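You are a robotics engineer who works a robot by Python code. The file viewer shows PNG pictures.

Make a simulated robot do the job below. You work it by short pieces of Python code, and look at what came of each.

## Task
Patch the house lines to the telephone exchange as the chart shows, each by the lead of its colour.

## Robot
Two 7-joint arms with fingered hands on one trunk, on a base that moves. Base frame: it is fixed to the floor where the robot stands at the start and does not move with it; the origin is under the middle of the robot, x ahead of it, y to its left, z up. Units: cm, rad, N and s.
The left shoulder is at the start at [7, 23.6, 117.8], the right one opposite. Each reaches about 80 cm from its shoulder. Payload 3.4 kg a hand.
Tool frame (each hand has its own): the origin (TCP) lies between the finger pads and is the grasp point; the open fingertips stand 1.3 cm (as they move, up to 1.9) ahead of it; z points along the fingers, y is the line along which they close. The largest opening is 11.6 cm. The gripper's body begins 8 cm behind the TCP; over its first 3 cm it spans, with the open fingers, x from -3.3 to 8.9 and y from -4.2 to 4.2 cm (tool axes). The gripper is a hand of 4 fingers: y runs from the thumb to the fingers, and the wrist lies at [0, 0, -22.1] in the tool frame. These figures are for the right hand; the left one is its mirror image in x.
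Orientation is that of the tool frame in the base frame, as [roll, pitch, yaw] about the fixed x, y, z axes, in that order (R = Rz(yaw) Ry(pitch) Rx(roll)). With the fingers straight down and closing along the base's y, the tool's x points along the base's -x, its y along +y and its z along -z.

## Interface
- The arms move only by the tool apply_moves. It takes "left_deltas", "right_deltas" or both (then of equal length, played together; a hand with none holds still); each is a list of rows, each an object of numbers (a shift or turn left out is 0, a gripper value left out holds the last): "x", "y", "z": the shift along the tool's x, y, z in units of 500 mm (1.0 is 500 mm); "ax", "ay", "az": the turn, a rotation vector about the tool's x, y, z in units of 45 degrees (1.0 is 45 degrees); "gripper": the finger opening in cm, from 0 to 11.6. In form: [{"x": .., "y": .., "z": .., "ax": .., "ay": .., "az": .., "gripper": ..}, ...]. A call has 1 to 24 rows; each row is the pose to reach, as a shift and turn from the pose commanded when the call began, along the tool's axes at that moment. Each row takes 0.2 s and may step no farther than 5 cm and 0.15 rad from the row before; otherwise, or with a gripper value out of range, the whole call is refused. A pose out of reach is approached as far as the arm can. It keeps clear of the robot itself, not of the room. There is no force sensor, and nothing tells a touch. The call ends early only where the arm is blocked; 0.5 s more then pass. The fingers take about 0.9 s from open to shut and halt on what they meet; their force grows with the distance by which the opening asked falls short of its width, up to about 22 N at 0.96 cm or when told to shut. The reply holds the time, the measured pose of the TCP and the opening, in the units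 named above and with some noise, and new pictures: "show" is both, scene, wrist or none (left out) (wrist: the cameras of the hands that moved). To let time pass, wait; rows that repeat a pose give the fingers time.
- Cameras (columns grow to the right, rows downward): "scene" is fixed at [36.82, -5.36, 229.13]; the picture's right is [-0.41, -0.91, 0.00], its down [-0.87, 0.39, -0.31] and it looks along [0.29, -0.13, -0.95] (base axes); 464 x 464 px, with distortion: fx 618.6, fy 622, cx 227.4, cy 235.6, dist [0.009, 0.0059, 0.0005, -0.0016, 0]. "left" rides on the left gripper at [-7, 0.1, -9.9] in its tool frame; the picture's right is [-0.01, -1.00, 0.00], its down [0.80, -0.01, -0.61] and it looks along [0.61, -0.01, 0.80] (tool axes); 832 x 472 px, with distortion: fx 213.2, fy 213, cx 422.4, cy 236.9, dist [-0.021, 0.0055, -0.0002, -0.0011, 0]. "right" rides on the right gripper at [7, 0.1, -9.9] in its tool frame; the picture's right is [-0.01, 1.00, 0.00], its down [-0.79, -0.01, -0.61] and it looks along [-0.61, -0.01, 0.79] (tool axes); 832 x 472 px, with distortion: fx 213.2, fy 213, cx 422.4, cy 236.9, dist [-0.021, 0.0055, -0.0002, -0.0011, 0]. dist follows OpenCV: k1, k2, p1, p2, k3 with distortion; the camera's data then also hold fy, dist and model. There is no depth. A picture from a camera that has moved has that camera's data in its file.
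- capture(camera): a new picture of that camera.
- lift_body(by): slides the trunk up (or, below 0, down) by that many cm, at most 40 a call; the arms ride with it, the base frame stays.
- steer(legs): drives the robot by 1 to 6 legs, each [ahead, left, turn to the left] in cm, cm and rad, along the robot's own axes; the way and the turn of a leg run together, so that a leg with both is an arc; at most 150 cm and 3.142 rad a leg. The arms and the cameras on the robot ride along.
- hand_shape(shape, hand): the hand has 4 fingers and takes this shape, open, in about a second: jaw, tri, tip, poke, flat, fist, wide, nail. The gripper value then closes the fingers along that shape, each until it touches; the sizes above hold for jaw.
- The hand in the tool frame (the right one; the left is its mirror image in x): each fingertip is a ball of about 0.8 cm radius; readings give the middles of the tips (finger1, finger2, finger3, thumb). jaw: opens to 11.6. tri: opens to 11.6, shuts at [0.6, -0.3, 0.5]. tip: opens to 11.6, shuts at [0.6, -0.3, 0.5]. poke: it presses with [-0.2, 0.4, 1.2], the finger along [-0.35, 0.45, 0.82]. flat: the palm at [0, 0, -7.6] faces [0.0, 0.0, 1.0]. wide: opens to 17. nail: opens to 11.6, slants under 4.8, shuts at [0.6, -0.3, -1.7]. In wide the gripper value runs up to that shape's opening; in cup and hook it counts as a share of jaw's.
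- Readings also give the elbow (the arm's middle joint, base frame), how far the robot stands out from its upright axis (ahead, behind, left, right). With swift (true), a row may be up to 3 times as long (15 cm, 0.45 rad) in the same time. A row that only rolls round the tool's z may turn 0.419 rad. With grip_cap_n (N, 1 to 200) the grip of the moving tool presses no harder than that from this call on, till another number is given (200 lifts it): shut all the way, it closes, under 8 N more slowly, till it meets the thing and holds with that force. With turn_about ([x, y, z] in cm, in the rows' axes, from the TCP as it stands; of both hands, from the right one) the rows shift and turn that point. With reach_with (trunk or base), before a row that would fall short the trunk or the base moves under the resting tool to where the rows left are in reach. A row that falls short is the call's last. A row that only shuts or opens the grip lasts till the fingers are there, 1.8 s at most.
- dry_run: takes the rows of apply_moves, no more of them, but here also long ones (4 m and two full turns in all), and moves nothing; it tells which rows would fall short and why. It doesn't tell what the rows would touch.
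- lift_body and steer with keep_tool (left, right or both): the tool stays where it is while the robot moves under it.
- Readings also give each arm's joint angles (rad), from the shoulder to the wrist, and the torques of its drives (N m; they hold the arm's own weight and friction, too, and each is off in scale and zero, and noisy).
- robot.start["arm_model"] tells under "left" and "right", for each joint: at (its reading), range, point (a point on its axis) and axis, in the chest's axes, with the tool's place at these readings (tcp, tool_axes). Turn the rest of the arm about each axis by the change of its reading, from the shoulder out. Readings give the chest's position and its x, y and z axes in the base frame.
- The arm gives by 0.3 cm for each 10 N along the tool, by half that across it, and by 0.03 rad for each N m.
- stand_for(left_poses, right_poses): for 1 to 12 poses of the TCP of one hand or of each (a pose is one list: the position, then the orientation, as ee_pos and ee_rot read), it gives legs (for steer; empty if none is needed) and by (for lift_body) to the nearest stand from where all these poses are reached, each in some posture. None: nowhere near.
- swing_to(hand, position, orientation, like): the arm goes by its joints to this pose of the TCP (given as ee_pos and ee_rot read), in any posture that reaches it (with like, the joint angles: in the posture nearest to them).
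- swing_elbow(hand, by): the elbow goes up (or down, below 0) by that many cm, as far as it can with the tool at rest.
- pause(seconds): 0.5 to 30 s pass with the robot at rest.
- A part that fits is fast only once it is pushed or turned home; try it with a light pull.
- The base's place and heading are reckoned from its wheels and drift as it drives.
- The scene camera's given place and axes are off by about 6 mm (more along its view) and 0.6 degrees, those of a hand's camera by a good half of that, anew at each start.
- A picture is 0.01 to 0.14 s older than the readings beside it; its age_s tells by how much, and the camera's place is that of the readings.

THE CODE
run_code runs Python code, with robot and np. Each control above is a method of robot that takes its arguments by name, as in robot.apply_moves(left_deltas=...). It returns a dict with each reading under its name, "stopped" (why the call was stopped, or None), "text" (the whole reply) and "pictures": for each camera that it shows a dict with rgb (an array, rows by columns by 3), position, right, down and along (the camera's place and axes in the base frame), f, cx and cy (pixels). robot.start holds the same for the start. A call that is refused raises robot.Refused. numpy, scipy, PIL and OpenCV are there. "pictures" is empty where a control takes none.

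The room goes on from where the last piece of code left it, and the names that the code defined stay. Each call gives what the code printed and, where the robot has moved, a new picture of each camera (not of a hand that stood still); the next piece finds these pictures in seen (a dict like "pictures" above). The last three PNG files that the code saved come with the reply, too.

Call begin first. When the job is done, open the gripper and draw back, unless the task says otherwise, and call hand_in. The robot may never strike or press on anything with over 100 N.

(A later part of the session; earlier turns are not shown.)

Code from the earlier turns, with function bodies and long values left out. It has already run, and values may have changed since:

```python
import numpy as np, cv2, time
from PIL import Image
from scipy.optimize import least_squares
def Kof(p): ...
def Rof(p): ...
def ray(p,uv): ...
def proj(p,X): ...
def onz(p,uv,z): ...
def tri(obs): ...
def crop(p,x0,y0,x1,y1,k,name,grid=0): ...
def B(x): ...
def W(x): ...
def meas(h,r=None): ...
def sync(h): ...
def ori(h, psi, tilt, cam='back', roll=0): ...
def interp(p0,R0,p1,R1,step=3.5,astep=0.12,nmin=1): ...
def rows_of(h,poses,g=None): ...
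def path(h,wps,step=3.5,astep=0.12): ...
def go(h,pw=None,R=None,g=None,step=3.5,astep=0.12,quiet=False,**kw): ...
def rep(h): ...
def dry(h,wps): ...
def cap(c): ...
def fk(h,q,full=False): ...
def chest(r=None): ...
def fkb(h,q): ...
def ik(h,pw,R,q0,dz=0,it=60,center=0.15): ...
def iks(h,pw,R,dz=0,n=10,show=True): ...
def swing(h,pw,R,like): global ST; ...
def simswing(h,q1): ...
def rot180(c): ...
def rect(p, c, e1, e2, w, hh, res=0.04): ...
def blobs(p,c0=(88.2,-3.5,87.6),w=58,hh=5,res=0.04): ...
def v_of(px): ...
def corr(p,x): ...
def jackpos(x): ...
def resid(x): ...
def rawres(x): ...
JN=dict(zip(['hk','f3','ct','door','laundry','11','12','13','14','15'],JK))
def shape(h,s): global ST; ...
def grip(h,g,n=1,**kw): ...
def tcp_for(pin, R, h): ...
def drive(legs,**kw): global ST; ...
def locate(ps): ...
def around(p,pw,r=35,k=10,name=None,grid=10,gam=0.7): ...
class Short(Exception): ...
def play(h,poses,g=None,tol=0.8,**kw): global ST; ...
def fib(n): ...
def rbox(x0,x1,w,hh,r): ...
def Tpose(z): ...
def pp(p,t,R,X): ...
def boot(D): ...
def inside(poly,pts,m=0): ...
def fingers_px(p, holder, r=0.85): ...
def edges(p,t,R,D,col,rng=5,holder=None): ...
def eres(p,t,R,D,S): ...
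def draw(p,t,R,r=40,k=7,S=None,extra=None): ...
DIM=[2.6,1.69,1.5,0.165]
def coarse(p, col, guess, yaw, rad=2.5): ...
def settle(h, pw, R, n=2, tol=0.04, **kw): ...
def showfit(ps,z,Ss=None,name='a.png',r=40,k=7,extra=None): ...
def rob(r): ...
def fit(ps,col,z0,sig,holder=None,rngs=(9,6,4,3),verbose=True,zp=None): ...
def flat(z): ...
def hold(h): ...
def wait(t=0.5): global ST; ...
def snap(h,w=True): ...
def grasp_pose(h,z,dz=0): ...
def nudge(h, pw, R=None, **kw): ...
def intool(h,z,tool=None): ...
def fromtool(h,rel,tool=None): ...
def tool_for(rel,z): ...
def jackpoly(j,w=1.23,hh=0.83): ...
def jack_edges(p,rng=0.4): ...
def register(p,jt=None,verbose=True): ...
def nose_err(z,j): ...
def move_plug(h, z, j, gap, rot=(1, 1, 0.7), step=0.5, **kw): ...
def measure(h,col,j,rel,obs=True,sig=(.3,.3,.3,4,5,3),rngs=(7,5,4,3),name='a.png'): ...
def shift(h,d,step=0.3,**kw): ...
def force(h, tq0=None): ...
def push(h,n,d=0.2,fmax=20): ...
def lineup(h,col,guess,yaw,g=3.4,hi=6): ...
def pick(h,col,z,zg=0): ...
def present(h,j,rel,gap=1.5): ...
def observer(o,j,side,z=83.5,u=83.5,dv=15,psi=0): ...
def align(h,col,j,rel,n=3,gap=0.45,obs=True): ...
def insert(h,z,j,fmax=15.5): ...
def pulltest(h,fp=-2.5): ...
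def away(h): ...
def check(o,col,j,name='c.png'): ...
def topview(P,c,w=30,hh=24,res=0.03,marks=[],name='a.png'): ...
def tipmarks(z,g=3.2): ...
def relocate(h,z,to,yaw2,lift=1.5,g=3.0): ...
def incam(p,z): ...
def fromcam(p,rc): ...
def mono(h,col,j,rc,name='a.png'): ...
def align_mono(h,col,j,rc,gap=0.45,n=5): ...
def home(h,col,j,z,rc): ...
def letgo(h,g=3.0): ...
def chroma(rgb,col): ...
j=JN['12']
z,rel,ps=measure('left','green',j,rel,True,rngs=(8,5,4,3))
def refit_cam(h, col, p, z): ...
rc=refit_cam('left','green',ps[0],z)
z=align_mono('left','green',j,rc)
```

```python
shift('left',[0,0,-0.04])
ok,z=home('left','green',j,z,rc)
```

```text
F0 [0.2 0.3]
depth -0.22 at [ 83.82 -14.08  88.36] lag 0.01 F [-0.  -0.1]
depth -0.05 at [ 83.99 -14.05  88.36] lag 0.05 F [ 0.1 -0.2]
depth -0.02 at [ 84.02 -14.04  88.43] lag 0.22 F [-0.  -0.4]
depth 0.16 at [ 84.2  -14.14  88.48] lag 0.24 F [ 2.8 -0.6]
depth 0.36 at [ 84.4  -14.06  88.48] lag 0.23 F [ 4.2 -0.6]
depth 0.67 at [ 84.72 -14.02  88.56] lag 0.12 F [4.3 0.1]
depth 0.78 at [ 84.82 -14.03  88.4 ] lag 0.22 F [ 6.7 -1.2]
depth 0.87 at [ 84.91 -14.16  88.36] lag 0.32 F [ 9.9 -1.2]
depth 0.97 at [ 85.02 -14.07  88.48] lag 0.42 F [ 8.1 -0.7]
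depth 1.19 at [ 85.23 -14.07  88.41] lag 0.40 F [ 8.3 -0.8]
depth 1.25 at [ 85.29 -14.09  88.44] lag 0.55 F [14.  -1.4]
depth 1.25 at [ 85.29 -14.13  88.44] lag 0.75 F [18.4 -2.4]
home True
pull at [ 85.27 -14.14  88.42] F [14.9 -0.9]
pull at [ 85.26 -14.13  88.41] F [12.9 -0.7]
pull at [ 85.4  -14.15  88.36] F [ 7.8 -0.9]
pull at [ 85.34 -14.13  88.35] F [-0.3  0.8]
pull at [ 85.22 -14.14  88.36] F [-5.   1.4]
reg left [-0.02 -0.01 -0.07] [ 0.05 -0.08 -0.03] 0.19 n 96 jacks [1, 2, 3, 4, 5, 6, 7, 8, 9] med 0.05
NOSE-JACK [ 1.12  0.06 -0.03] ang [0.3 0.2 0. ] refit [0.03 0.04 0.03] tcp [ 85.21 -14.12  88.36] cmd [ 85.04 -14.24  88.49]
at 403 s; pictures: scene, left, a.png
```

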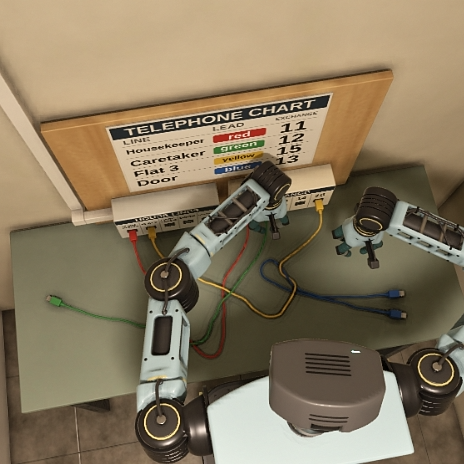

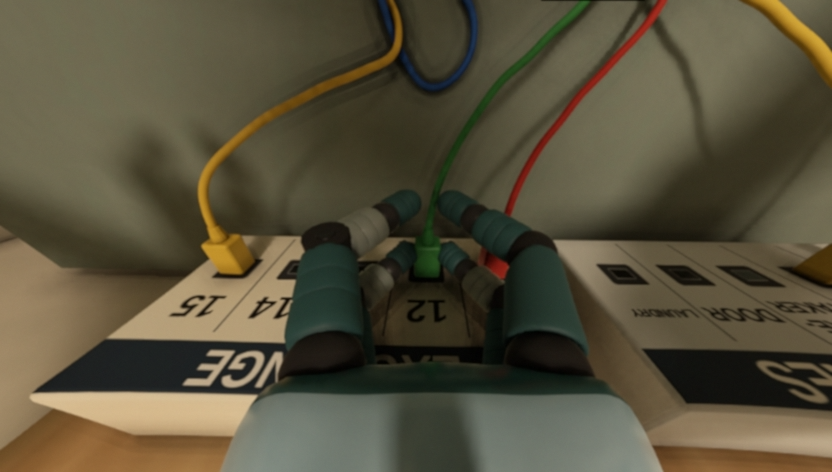

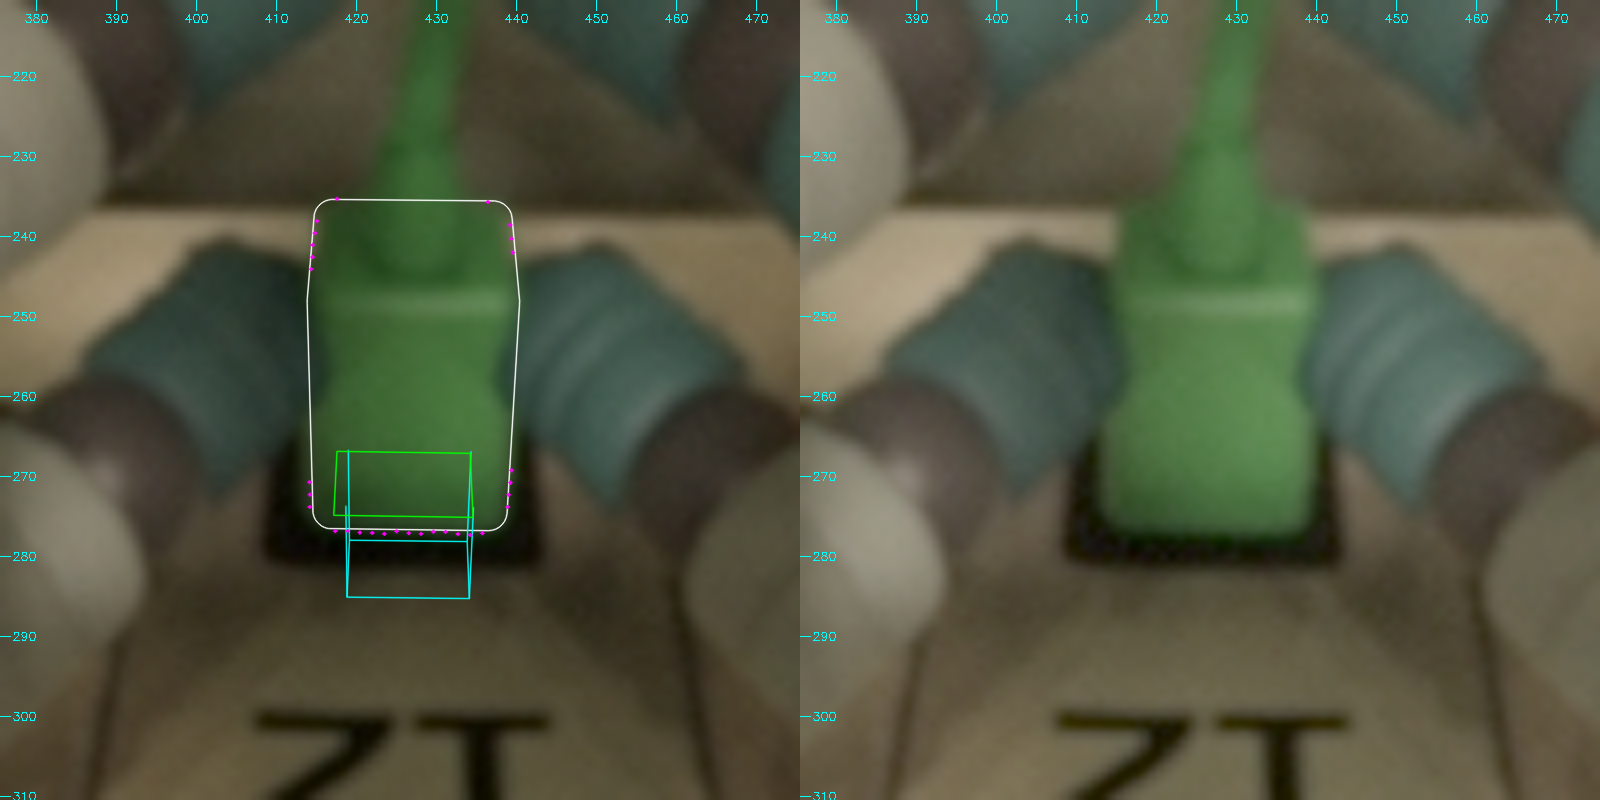

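```python
letgo('left',2.8);away('left');check('right','green',j)
go('left',[76,20,98],ori('left',30,0),g=6,quiet=True)
drive([[0,9,0]])
print(W(onz(cap('scene'),(54,300),80.7)))
z=lineup('left','green',[76.4,40.4],55)
```

```text
F [0.212 0.091]
grip 2.8 -> 2.72 [[-1.87, 2.15, 0.39], [1.98, 1.5, 0.19], [1.91, -1.42, 0.14], [-1.95, -2.23, 0.57]]
2 [[-1.87, 2.15, 0.39], [1.9, 2.2, 0.4], [1.88, -2.08, 0.35], [-1.95, -2.23, 0.57]]
reg right [-0.04  0.   -0.02] [0.04 0.02 0.01] 0.28 n 53 jacks [1, 2, 3, 4, 7, 8, 9] med 0.03
fit [ 88.7  -14.16  87.45   0.     0.     0.  ] sd [0.3  0.03 0.03 1.   1.   1.  ] n [0] med px 0.00
seat [0. 0. 0.]
stopped None chest [ 33.58   -0.253 118.08 ] [31.85, -8.33, -0.246]
[76.651 39.738 80.7  ]
left at [74.73 38.57 87.16] err [-0.35  0.05 -0.27] rot [ 0.1 -0.1  0.1] g 5.5 q [1.045, 1.41, -1.265, 1.897, 1.421, -1.393, -0.122] elb [ 47.  50. 115.] chest z 118.05
coarse [77.05 40.79 80.72 55.    0.    0.  ]
fit [77.04 40.93 80.74 58.23 -0.11 -0.01] sd [0.02 0.03 0.03 0.68 0.5  0.48] n [48] med px 0.27
fit [77.03 40.93 80.74 58.3  -0.11 -0.02] sd [0.02 0.03 0.03 0.67 0.5  0.48] n [48] med px 0.26
left at [74.93 37.65 83.58] err [-0.21 -0.22 -0.05] rot [-0.   0.2  0. ] g 3.39 q [0.984, 1.353, -1.299, 1.855, 1.363, -1.318, -0.042] elb [ 48.  50. 114.] chest z 118.05
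fit [77.05 41.01 80.74 58.15 -0.16  0.11] sd [0.02 0.03 0.03 0.57 0.5  0.47] n [54] med px 0.20
at 422 s; pictures: scene, right, left, c.png, a.png
```

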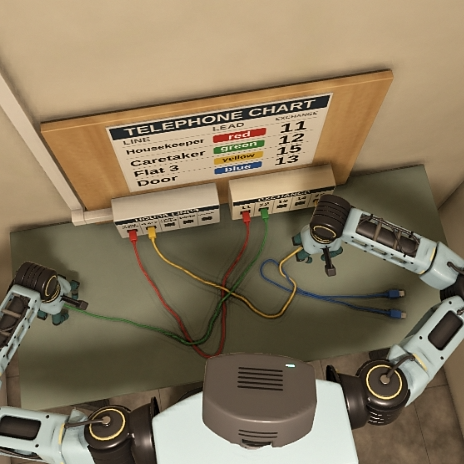

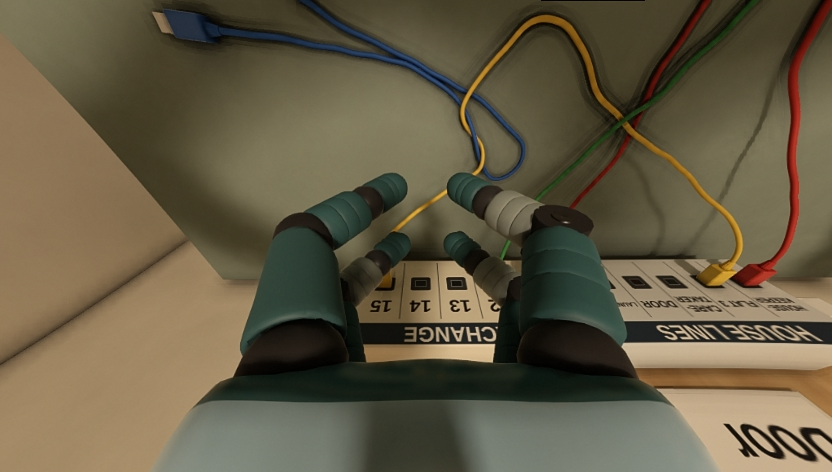

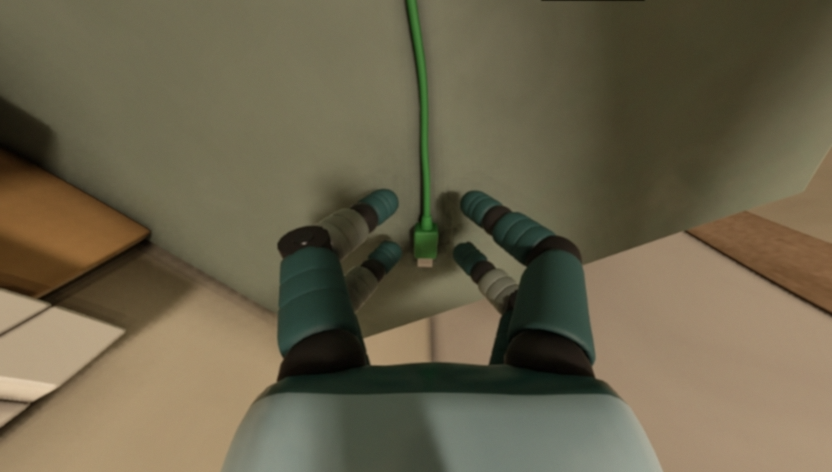

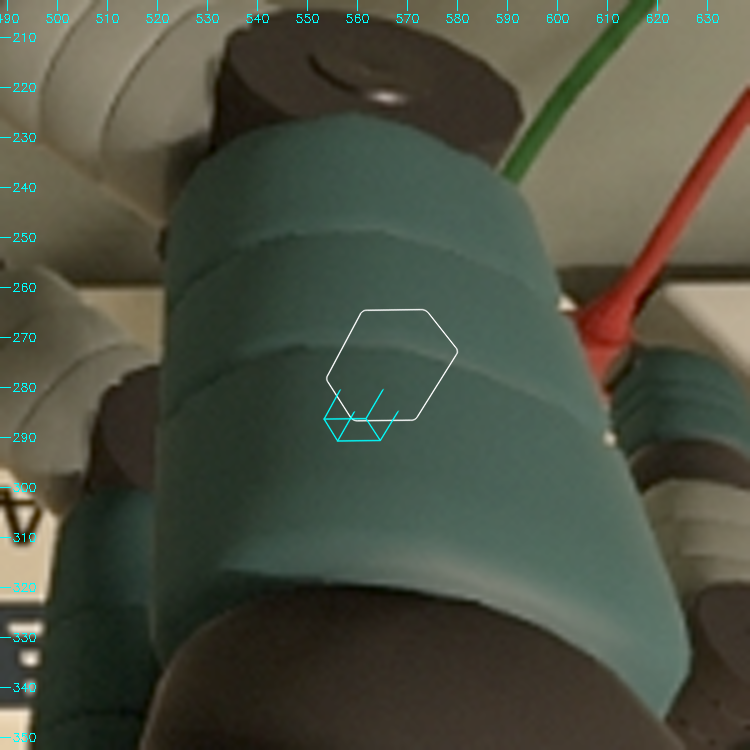

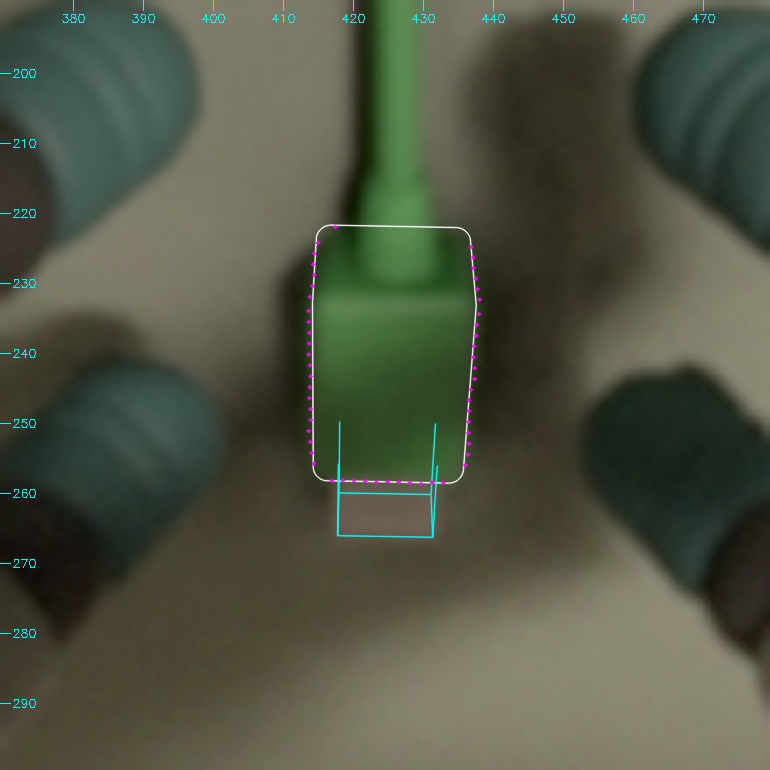

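```python
PIN=1.8
rel=pick('left','green',z)
j=JN['ct']
go('left',[77,33,95],step=2,quiet=True)
go('left',[79,12,96],ori('left',0,0),step=2,astep=0.08,quiet=True)
go('left',[78,10,92],step=1.5)
go('right',[77,-6,96],ori('right',0,0),g=2,quiet=True);go('right',[78.7,-5,87.5],step=2)
z,rel,ps=measure('left','green',j,rel,True,rngs=(8,5,4,3));print(incam(ps[0],z)[0])
```

```text
fit [77.07 40.94 80.72 58.28 -0.1   0.27] sd [0.02 0.03 0.03 0.45 0.49 0.46] n [59] med px 0.12
nudged, off by [-0.01  0.1   0.2 ]
tq [6.61, 4.99, 5.53, 0.79, -0.13, 0.03, -0.06]
grip 2.2 -> 2.33 [[-1.93, 1.78, 0.33], [1.81, 1.91, 0.48], [1.87, -1.91, 0.49], [-1.89, -1.85, 0.42]]
grip 0.9 -> 1.14 [[-1.94, 0.79, 0.24], [1.88, 1.4, 0.43], [1.84, -1.47, 0.52], [-1.95, -0.91, 0.31]]
fit [76.9  41.04 80.72 60.15 -0.08  0.01] sd [0.02 0.03 0.03 0.58 0.5  0.49] n [33] med px 0.11
[ 3.604 -0.101  0.872]
[[-1.89, 1.19, 0.41], [1.86, 1.48, 0.41], [1.84, -1.47, 0.52], [-1.97, -1.28, 0.51]]
fit [76.96 41.01 83.56 60.82  1.64  0.14] sd [0.03 0.04 0.04 0.66 2.33 1.27] n [34] med px 0.07
[3.464 0.028 0.905]
left at [78.02  9.81 91.98] err [ 0.02 -0.19 -0.02] rot [0.1 0.2 0.3] g 0.92 q [1.274, 0.606, -1.347, 1.819, 1.346, -1.679, -0.394] elb [ 64.  37. 112.] chest z 118.12
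right at [78.58 -4.98 87.49] err [-0.12  0.02 -0.01] rot [-0. -0.  0.] g 2.04 q [1.227, 0.422, -1.429, 1.663, 1.257, -1.595, -0.356] elb [ 65. -32. 110.] chest z 118.38
reg left [-0.13 -0.1   0.02] [ 0.1  -0.14  0.07] 0.22 n 31 jacks [0, 1, 2, 3] med 0.13
reg right [-0.16  0.05  0.07] [ 0.01 -0.06  0.02] 0.51 n 56 jacks [0, 1, 4, 8, 9] med 0.07
fit [81.41  9.88 91.22  2.39  1.87 -1.49] sd [0.01 0.02 0.01 0.53 0.43 0.63] n [32, 50] med px 0.28
NOSE-JACK [-6.13  0.68  3.81] in tool [ 3.27 -0.05  0.72] tcp [78.14  9.81 91.95] cmd [78. 10. 92.] tq [10.78, 0.21, 6.3, 1.54, -0.08, 0.01, -0.02]
[ 0.332  2.339 15.286]
at 440 s; pictures: scene, right, left, b.png, a.png
```

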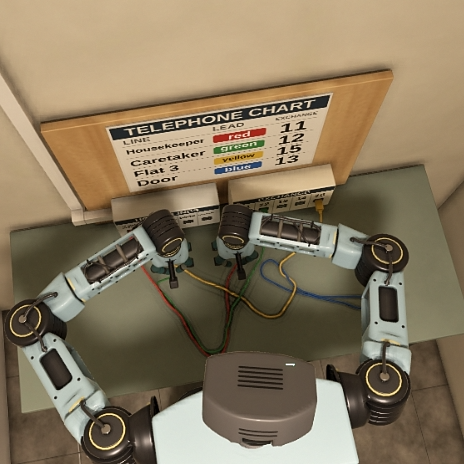

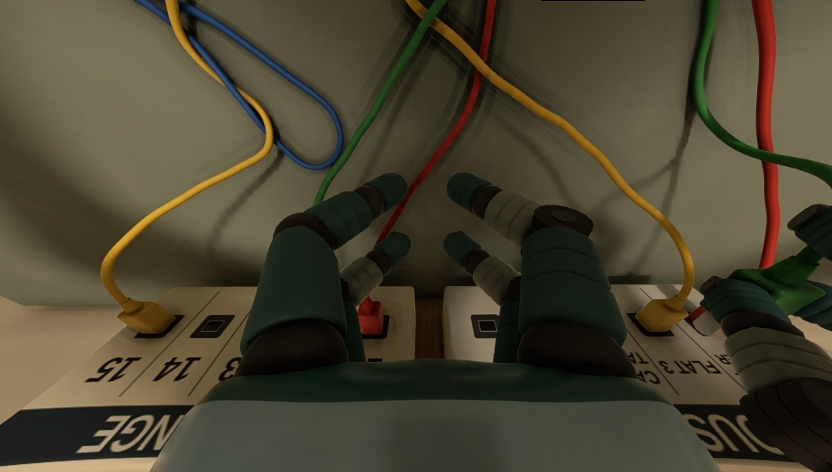

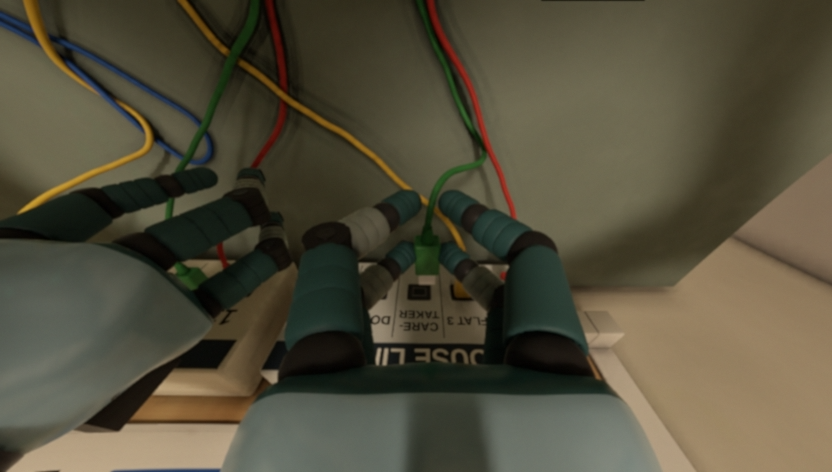

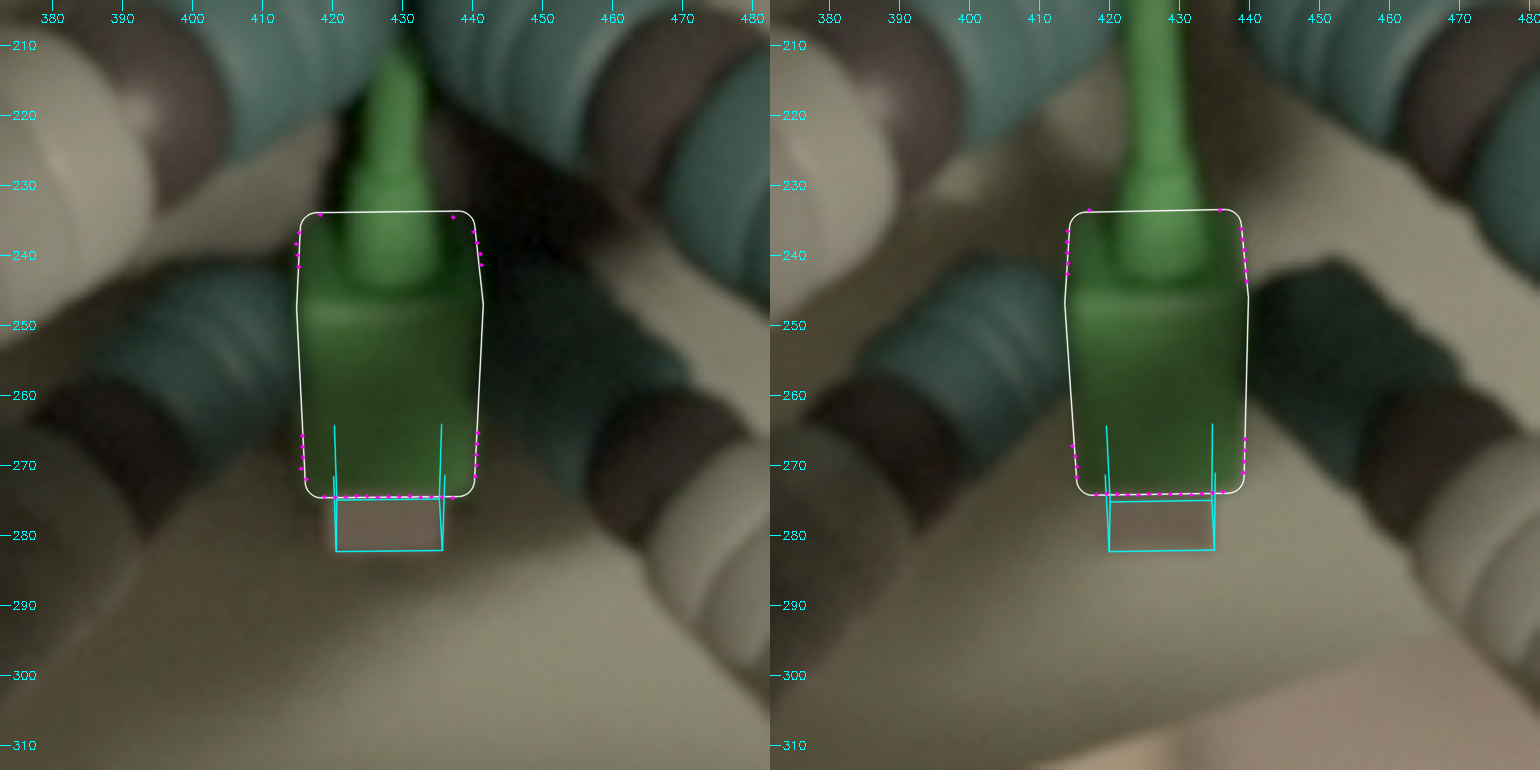

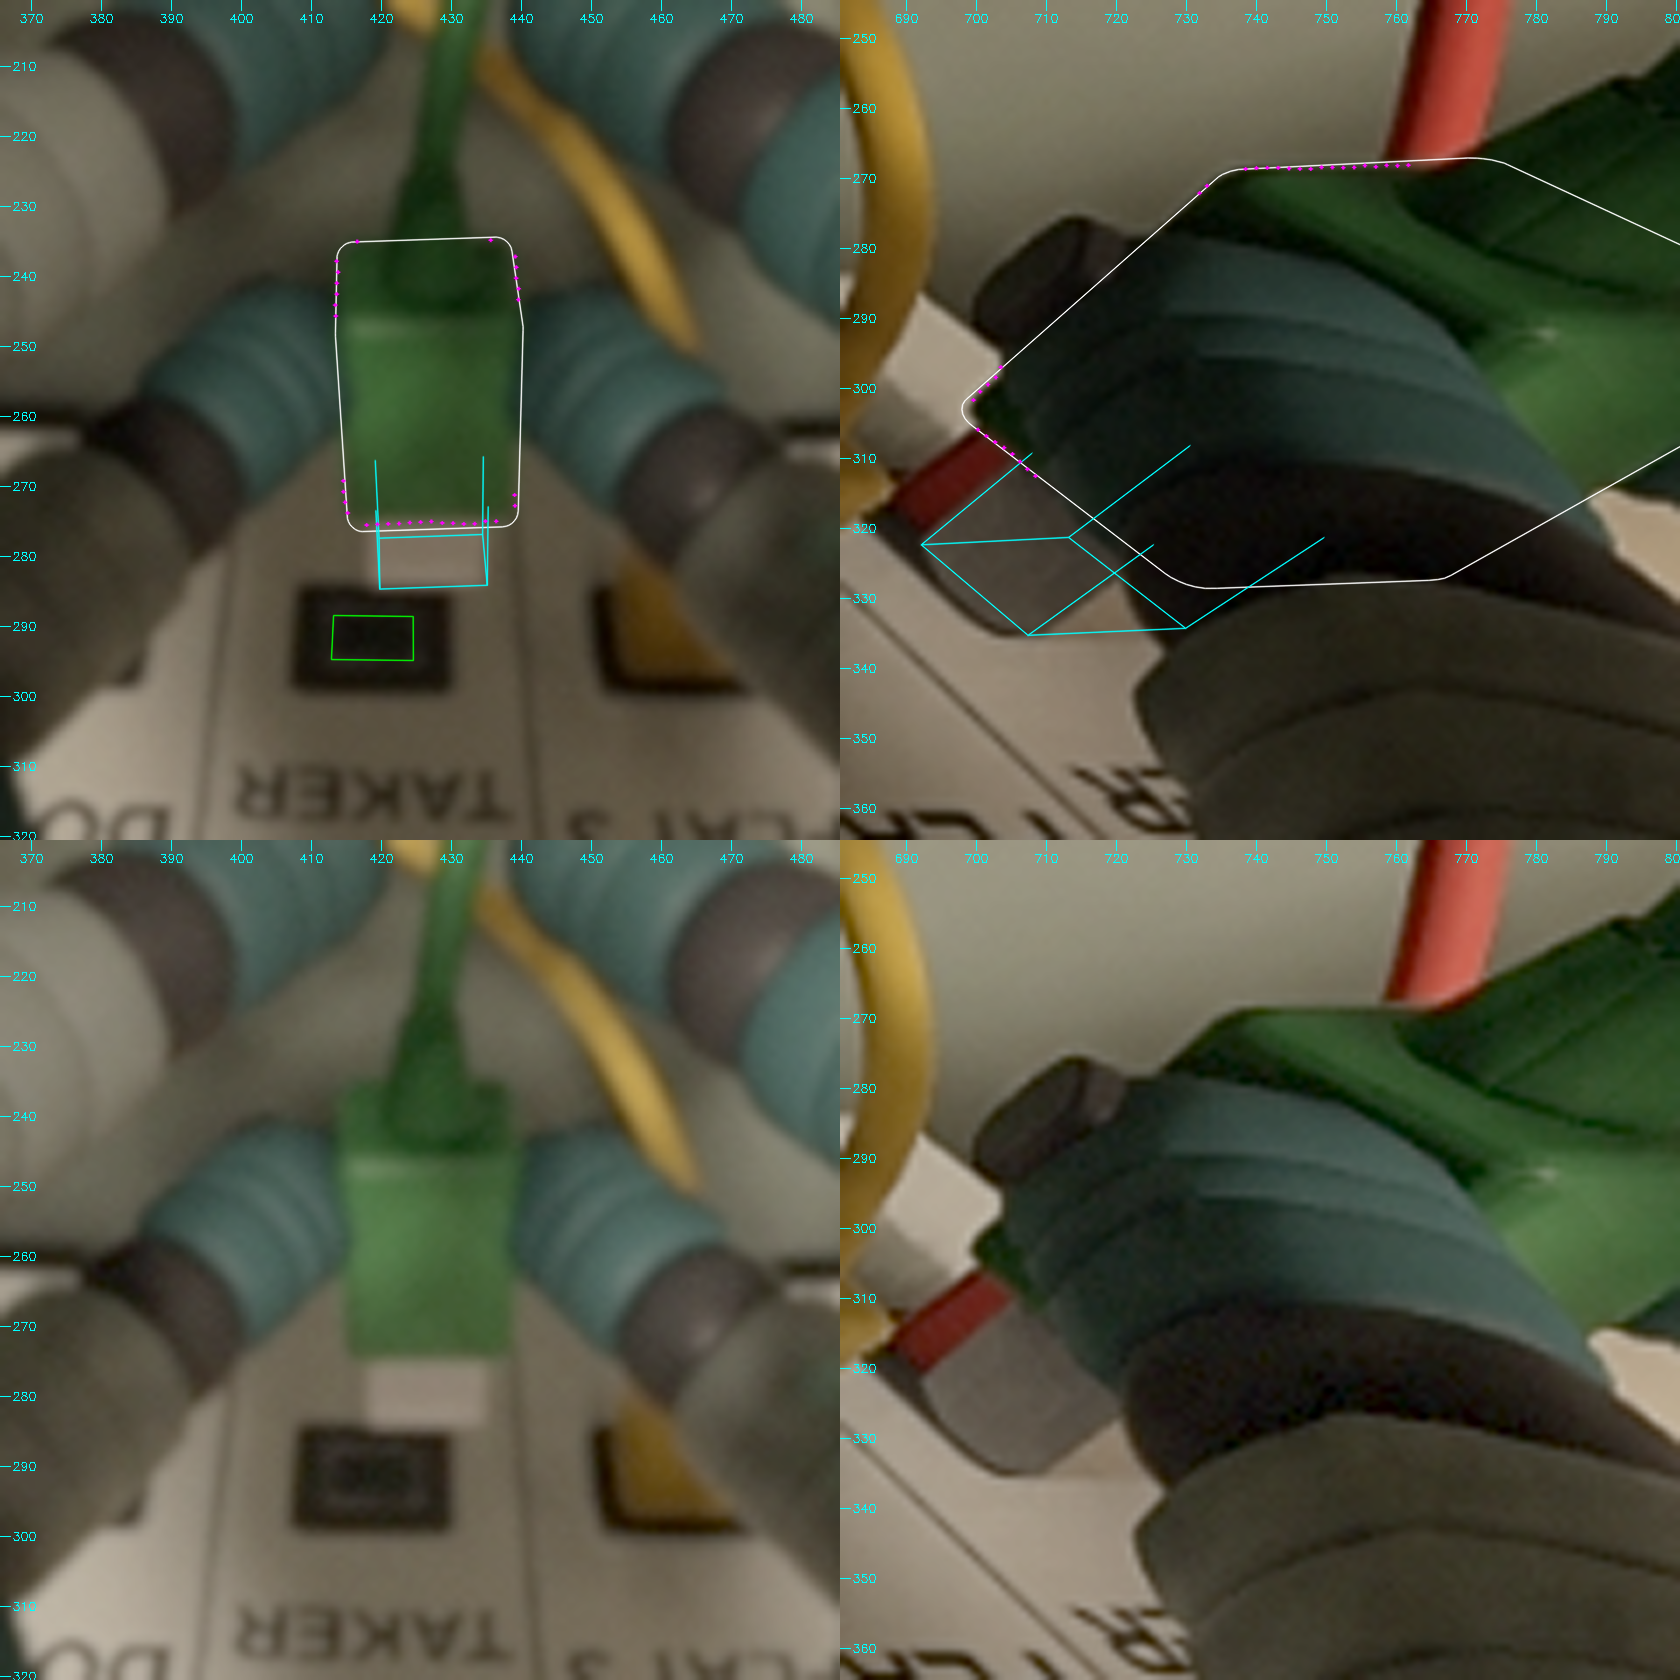

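```python
rc=refit_cam('left','green',ps[0],z);print(rc[0])
go('right',[76,-12,97],step=2,quiet=True)
def align_mono(h,col,j,rc,gap=0.45,n=5,rp=0.8):
    z=mono(h,col,j,rc)
    for k in range(n):
        e=nose_err(z,j)
        if e[0]>-gap-0.2 and abs(e[1])<0.07 and abs(e[2])<0.06 and abs(z[3])<1.5: break
        move_plug(h,z,j,gap if e[0]>-2.2 else 1.3,rot=(0.8,rp,0.6),step=0.5 if e[0]>-2.2 else 1.2);z=mono(h,col,j,rc)
    return z
z=align_mono('left','green',j,rc,rp=0)
```

```text
refit [81.36  9.85 91.18  1.64  1.86 -0.64] [ 3.222 -0.027  0.761]
[ 0.306  2.275 15.287]
reg left [-0.12 -0.09  0.01] [ 0.12 -0.16 -0.07] 0.17 n 90 jacks [0, 1, 2, 3, 6, 7, 8, 9] med 0.07
NOSE-JACK [-6.18  0.61  3.75] ang [ 1.7  1.8 -0.7] refit [-0.  0. -0.] tcp [78.13  9.77 91.96] cmd [78. 10. 92.]
reg left [-0.11 -0.04 -0.04] [ 0.13 -0.13  0.1 ] 0.14 n 48 jacks [2, 3, 6, 7, 8] med 0.08
NOSE-JACK [-1.36  0.   -0.16] ang [-0.1  1.8 -0.2] refit [ 0.01 -0.01  0.  ] tcp [82.91  9.41 88.14] cmd [82.88  9.49 88.25]
reg left [-0.06 -0.1  -0.09] [ 0.09 -0.12 -0.03] 0.38 n 43 jacks [2, 4, 5, 6, 7, 8] med 0.07
NOSE-JACK [-0.46 -0.    0.04] ang [-0.3  1.8 -0.2] refit [ 0. -0.  0.] tcp [83.67  9.49 88.22] cmd [83.79  9.48 88.4 ]
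at 446 s; pictures: scene, right, left, b.png, a.png
```

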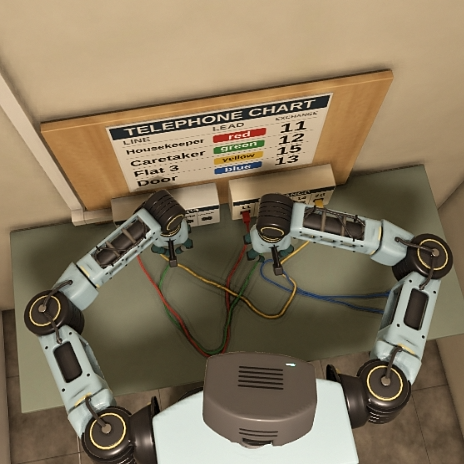

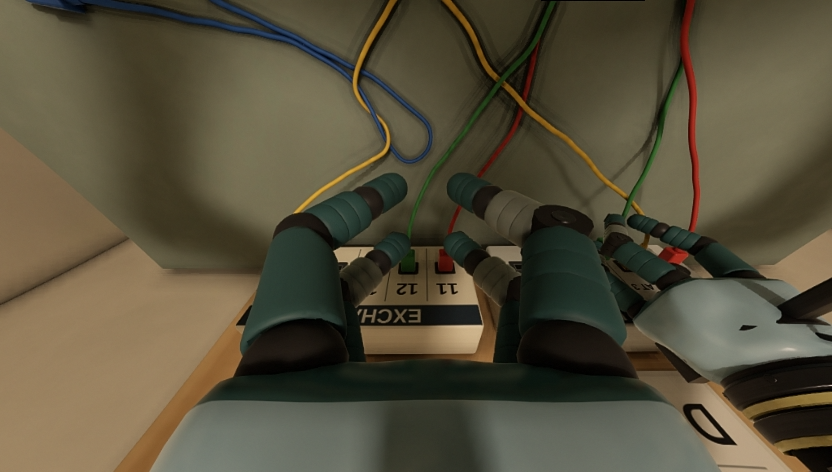

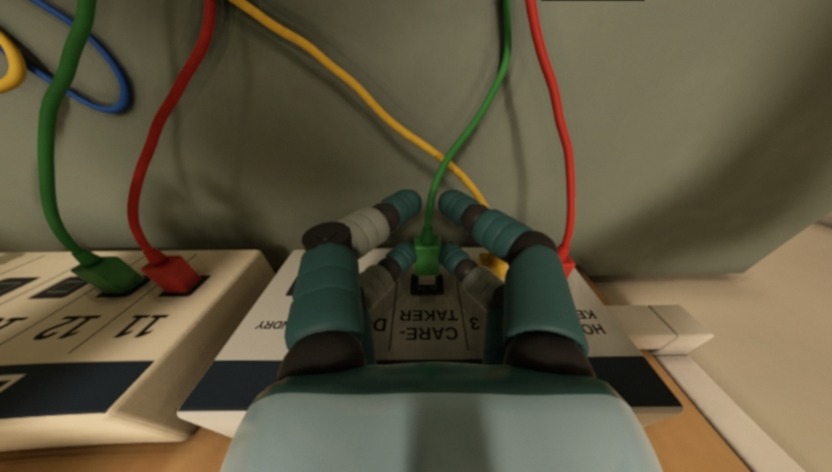

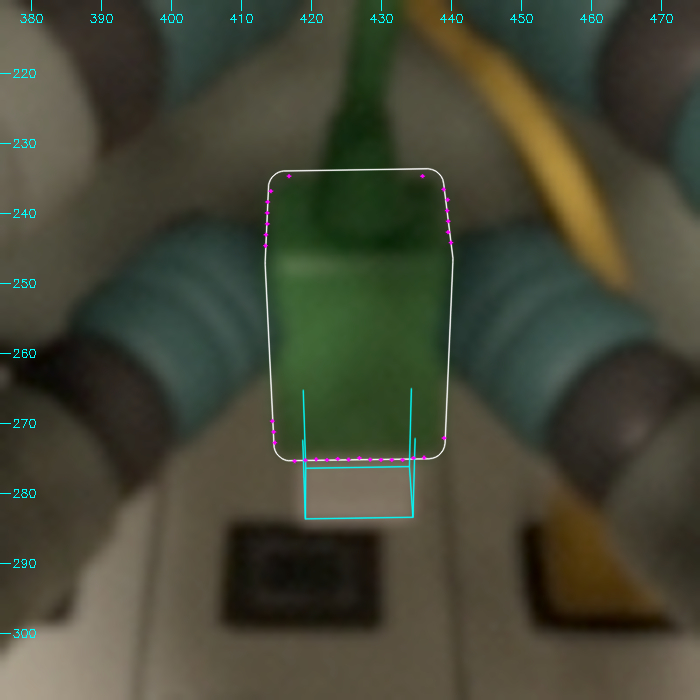

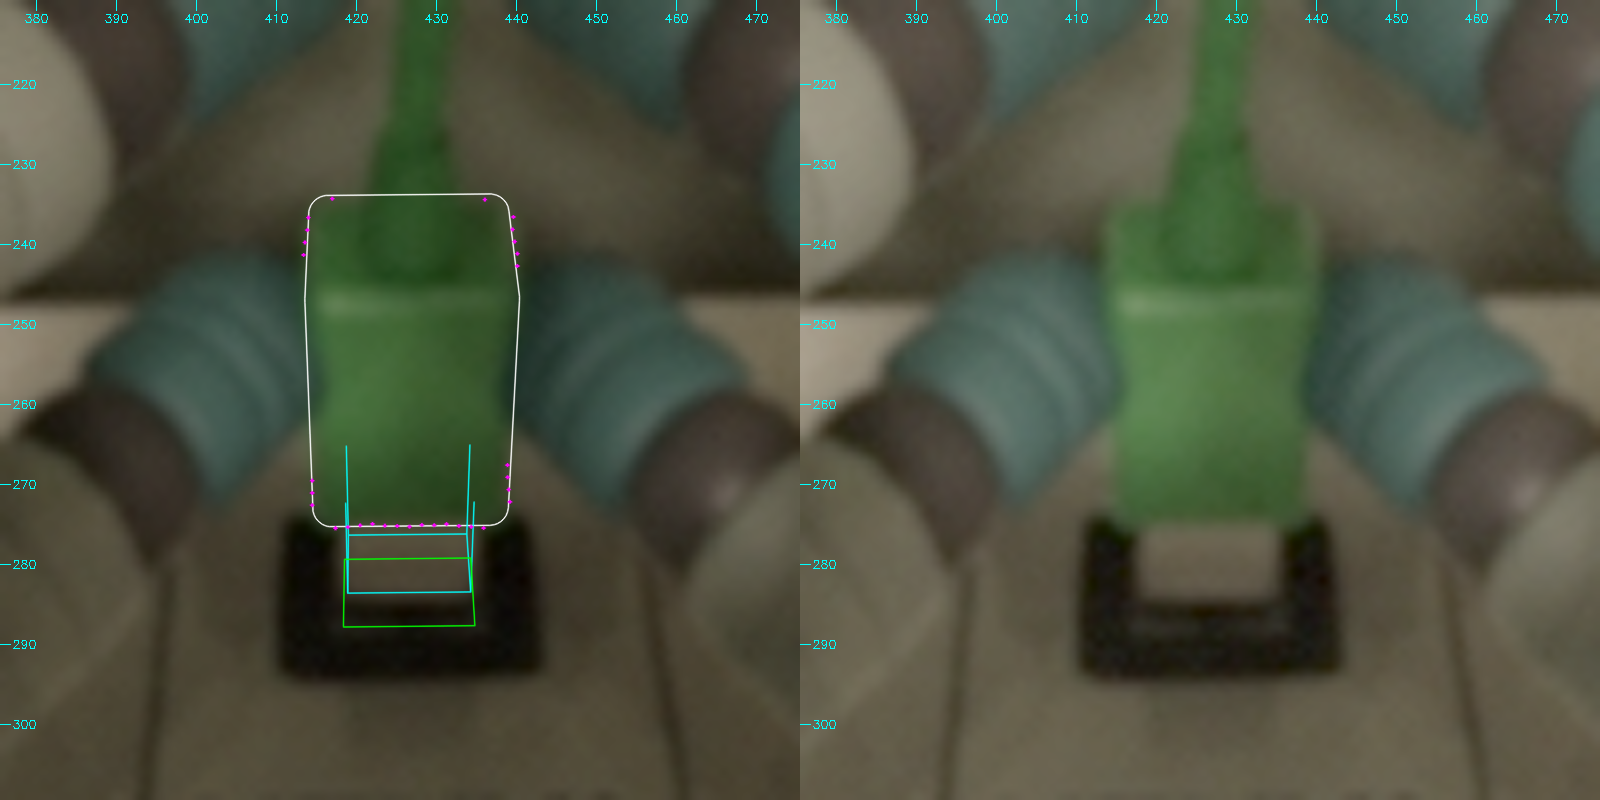

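```python
shift('left',[0,0,-0.03])
ok,z=home('left','green',j,z,rc)
```

```text
F0 [0.4 0.3]
depth -0.14 at [83.99  9.26 88.14] lag -0.00 F [-0.1  0.2]
depth 0.04 at [84.16  9.3  88.21] lag 0.02 F [-0.2 -0.2]
depth 0.26 at [84.38  9.33 88.22] lag 0.00 F [ 1.8 -1.1]
depth 0.29 at [84.42  9.4  88.08] lag 0.17 F [ 3.5 -1.4]
depth 0.62 at [84.75  9.43 88.11] lag 0.04 F [ 3.2 -0.1]
depth 0.74 at [84.86  9.35 88.13] lag 0.12 F [ 6.1 -0.7]
depth 0.85 at [84.98  9.43 88.41] lag 0.21 F [7.6 0.2]
depth 0.88 at [85.    9.44 88.15] lag 0.38 F [10.9 -0.4]
depth 1.26 at [85.39  9.42 88.11] lag 0.20 F [ 8.5 -0.7]
depth 1.27 at [85.4   9.52 88.28] lag 0.39 F [10.1 -0.6]
depth 1.32 at [85.45  9.52 88.32] lag 0.54 F [14.8 -1.1]
depth 1.31 at [85.44  9.31 88.12] lag 0.75 F [19.5 -2.1]
home True
pull at [85.43  9.31 88.12] F [18.1 -1.3]
pull at [85.4   9.3  88.11] F [13.3 -1.8]
pull at [85.41  9.29 88.16] F [ 7.  -1.3]
pull at [85.39  9.3  88.16] F [ 3.5 -0.4]
pull at [85.35  9.21 88.16] F [-2.7  1.1]
reg left [-0.06  0.01 -0.03] [ 0.04 -0.05  0.14] 0.26 n 33 jacks [0, 2, 3, 4, 5, 6, 7] med 0.07
NOSE-JACK [ 1.12 -0.01  0.02] ang [ 0.2  2.1 -0.3] refit [ 0.   -0.01 -0.  ] tcp [85.33  9.21 88.15] cmd [85.19  9.48 88.33]
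at 457 s; pictures: scene, left, a.png
```

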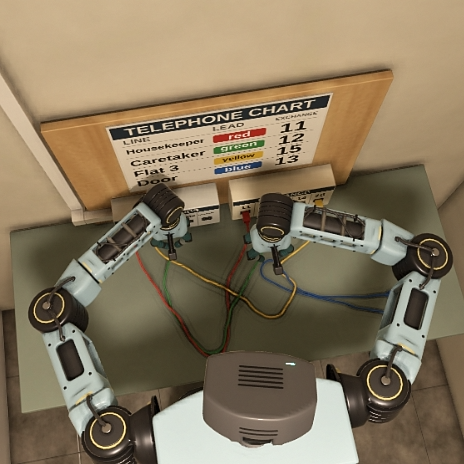

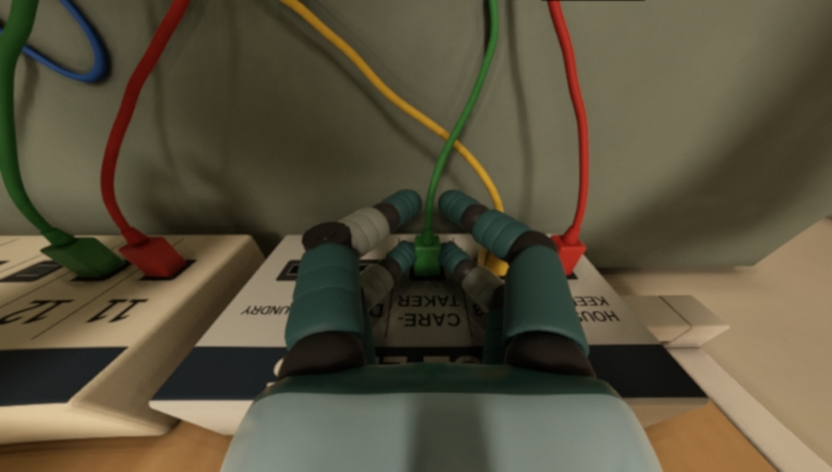

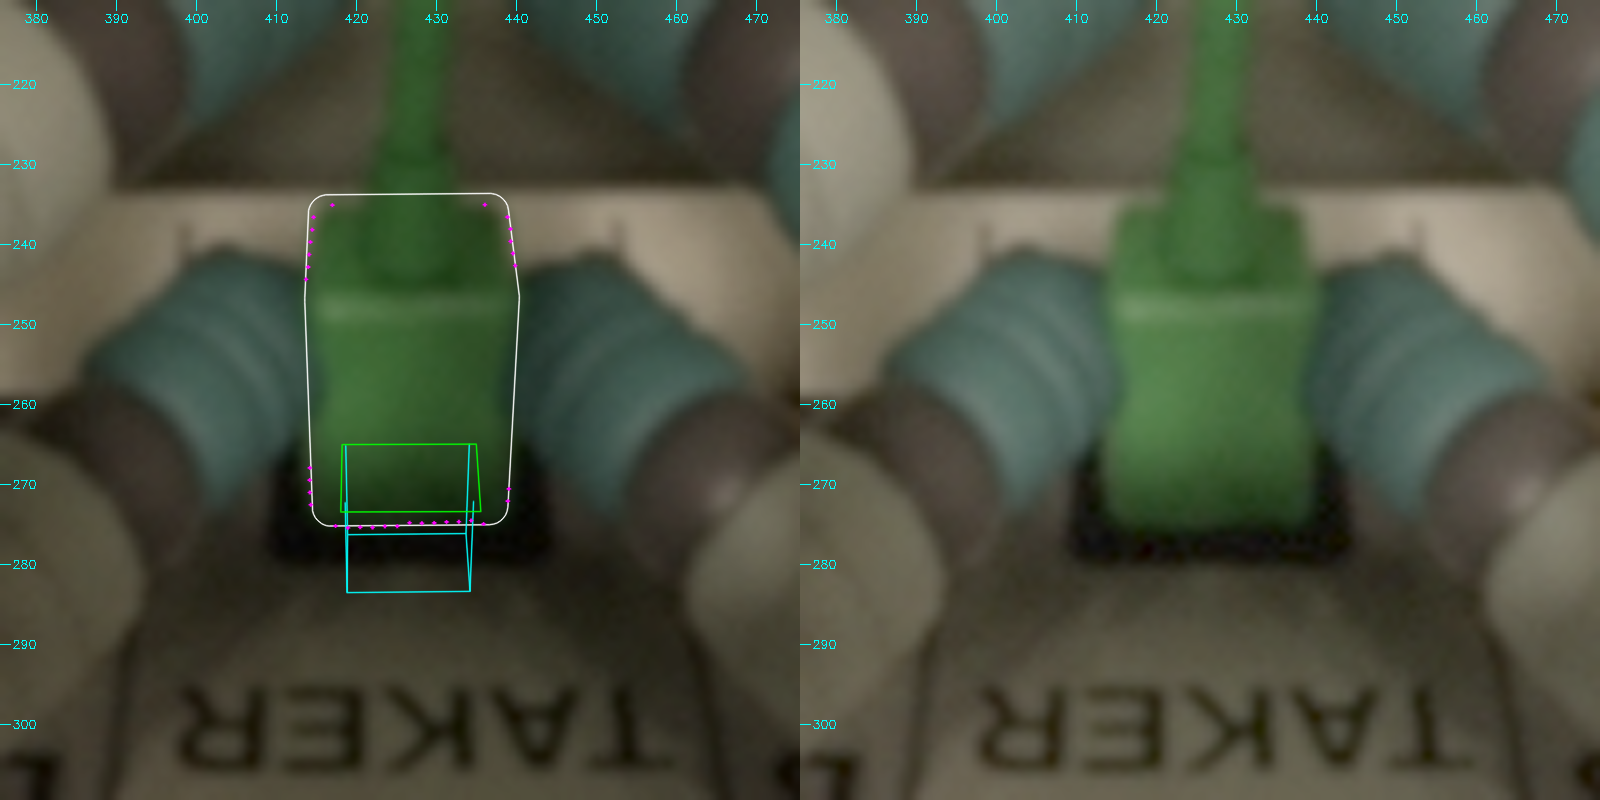

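```python
letgo('left',2.8);away('left')
go('left',[76,24,99],g=8,quiet=True)
go('right',[72,-24,100],ori('right',-20,0),g=11)
P=snap('right');topview(P,[72,-22],56,34,0.035)
```

```text
F [2.207 0.407]
grip 2.8 -> 2.65 [[-1.85, 2.22, 0.46], [1.95, 1.44, 0.18], [1.95, -1.34, 0.21], [-1.93, -2.2, 0.52]]
2 [[-1.85, 2.22, 0.46], [1.87, 2.11, 0.44], [1.91, -2.04, 0.54], [-1.93, -2.2, 0.52]]
right at [ 71.96 -23.84  99.85] err [-0.04  0.16 -0.15] rot [-0.2  0.3  0.1] g 10.92 q [1.4, 1.161, -1.237, 2.192, 1.616, -1.758, -0.197] elb [ 54. -48. 116.] chest z 117.81
at 469 s; pictures: scene, right, left, a.png
```

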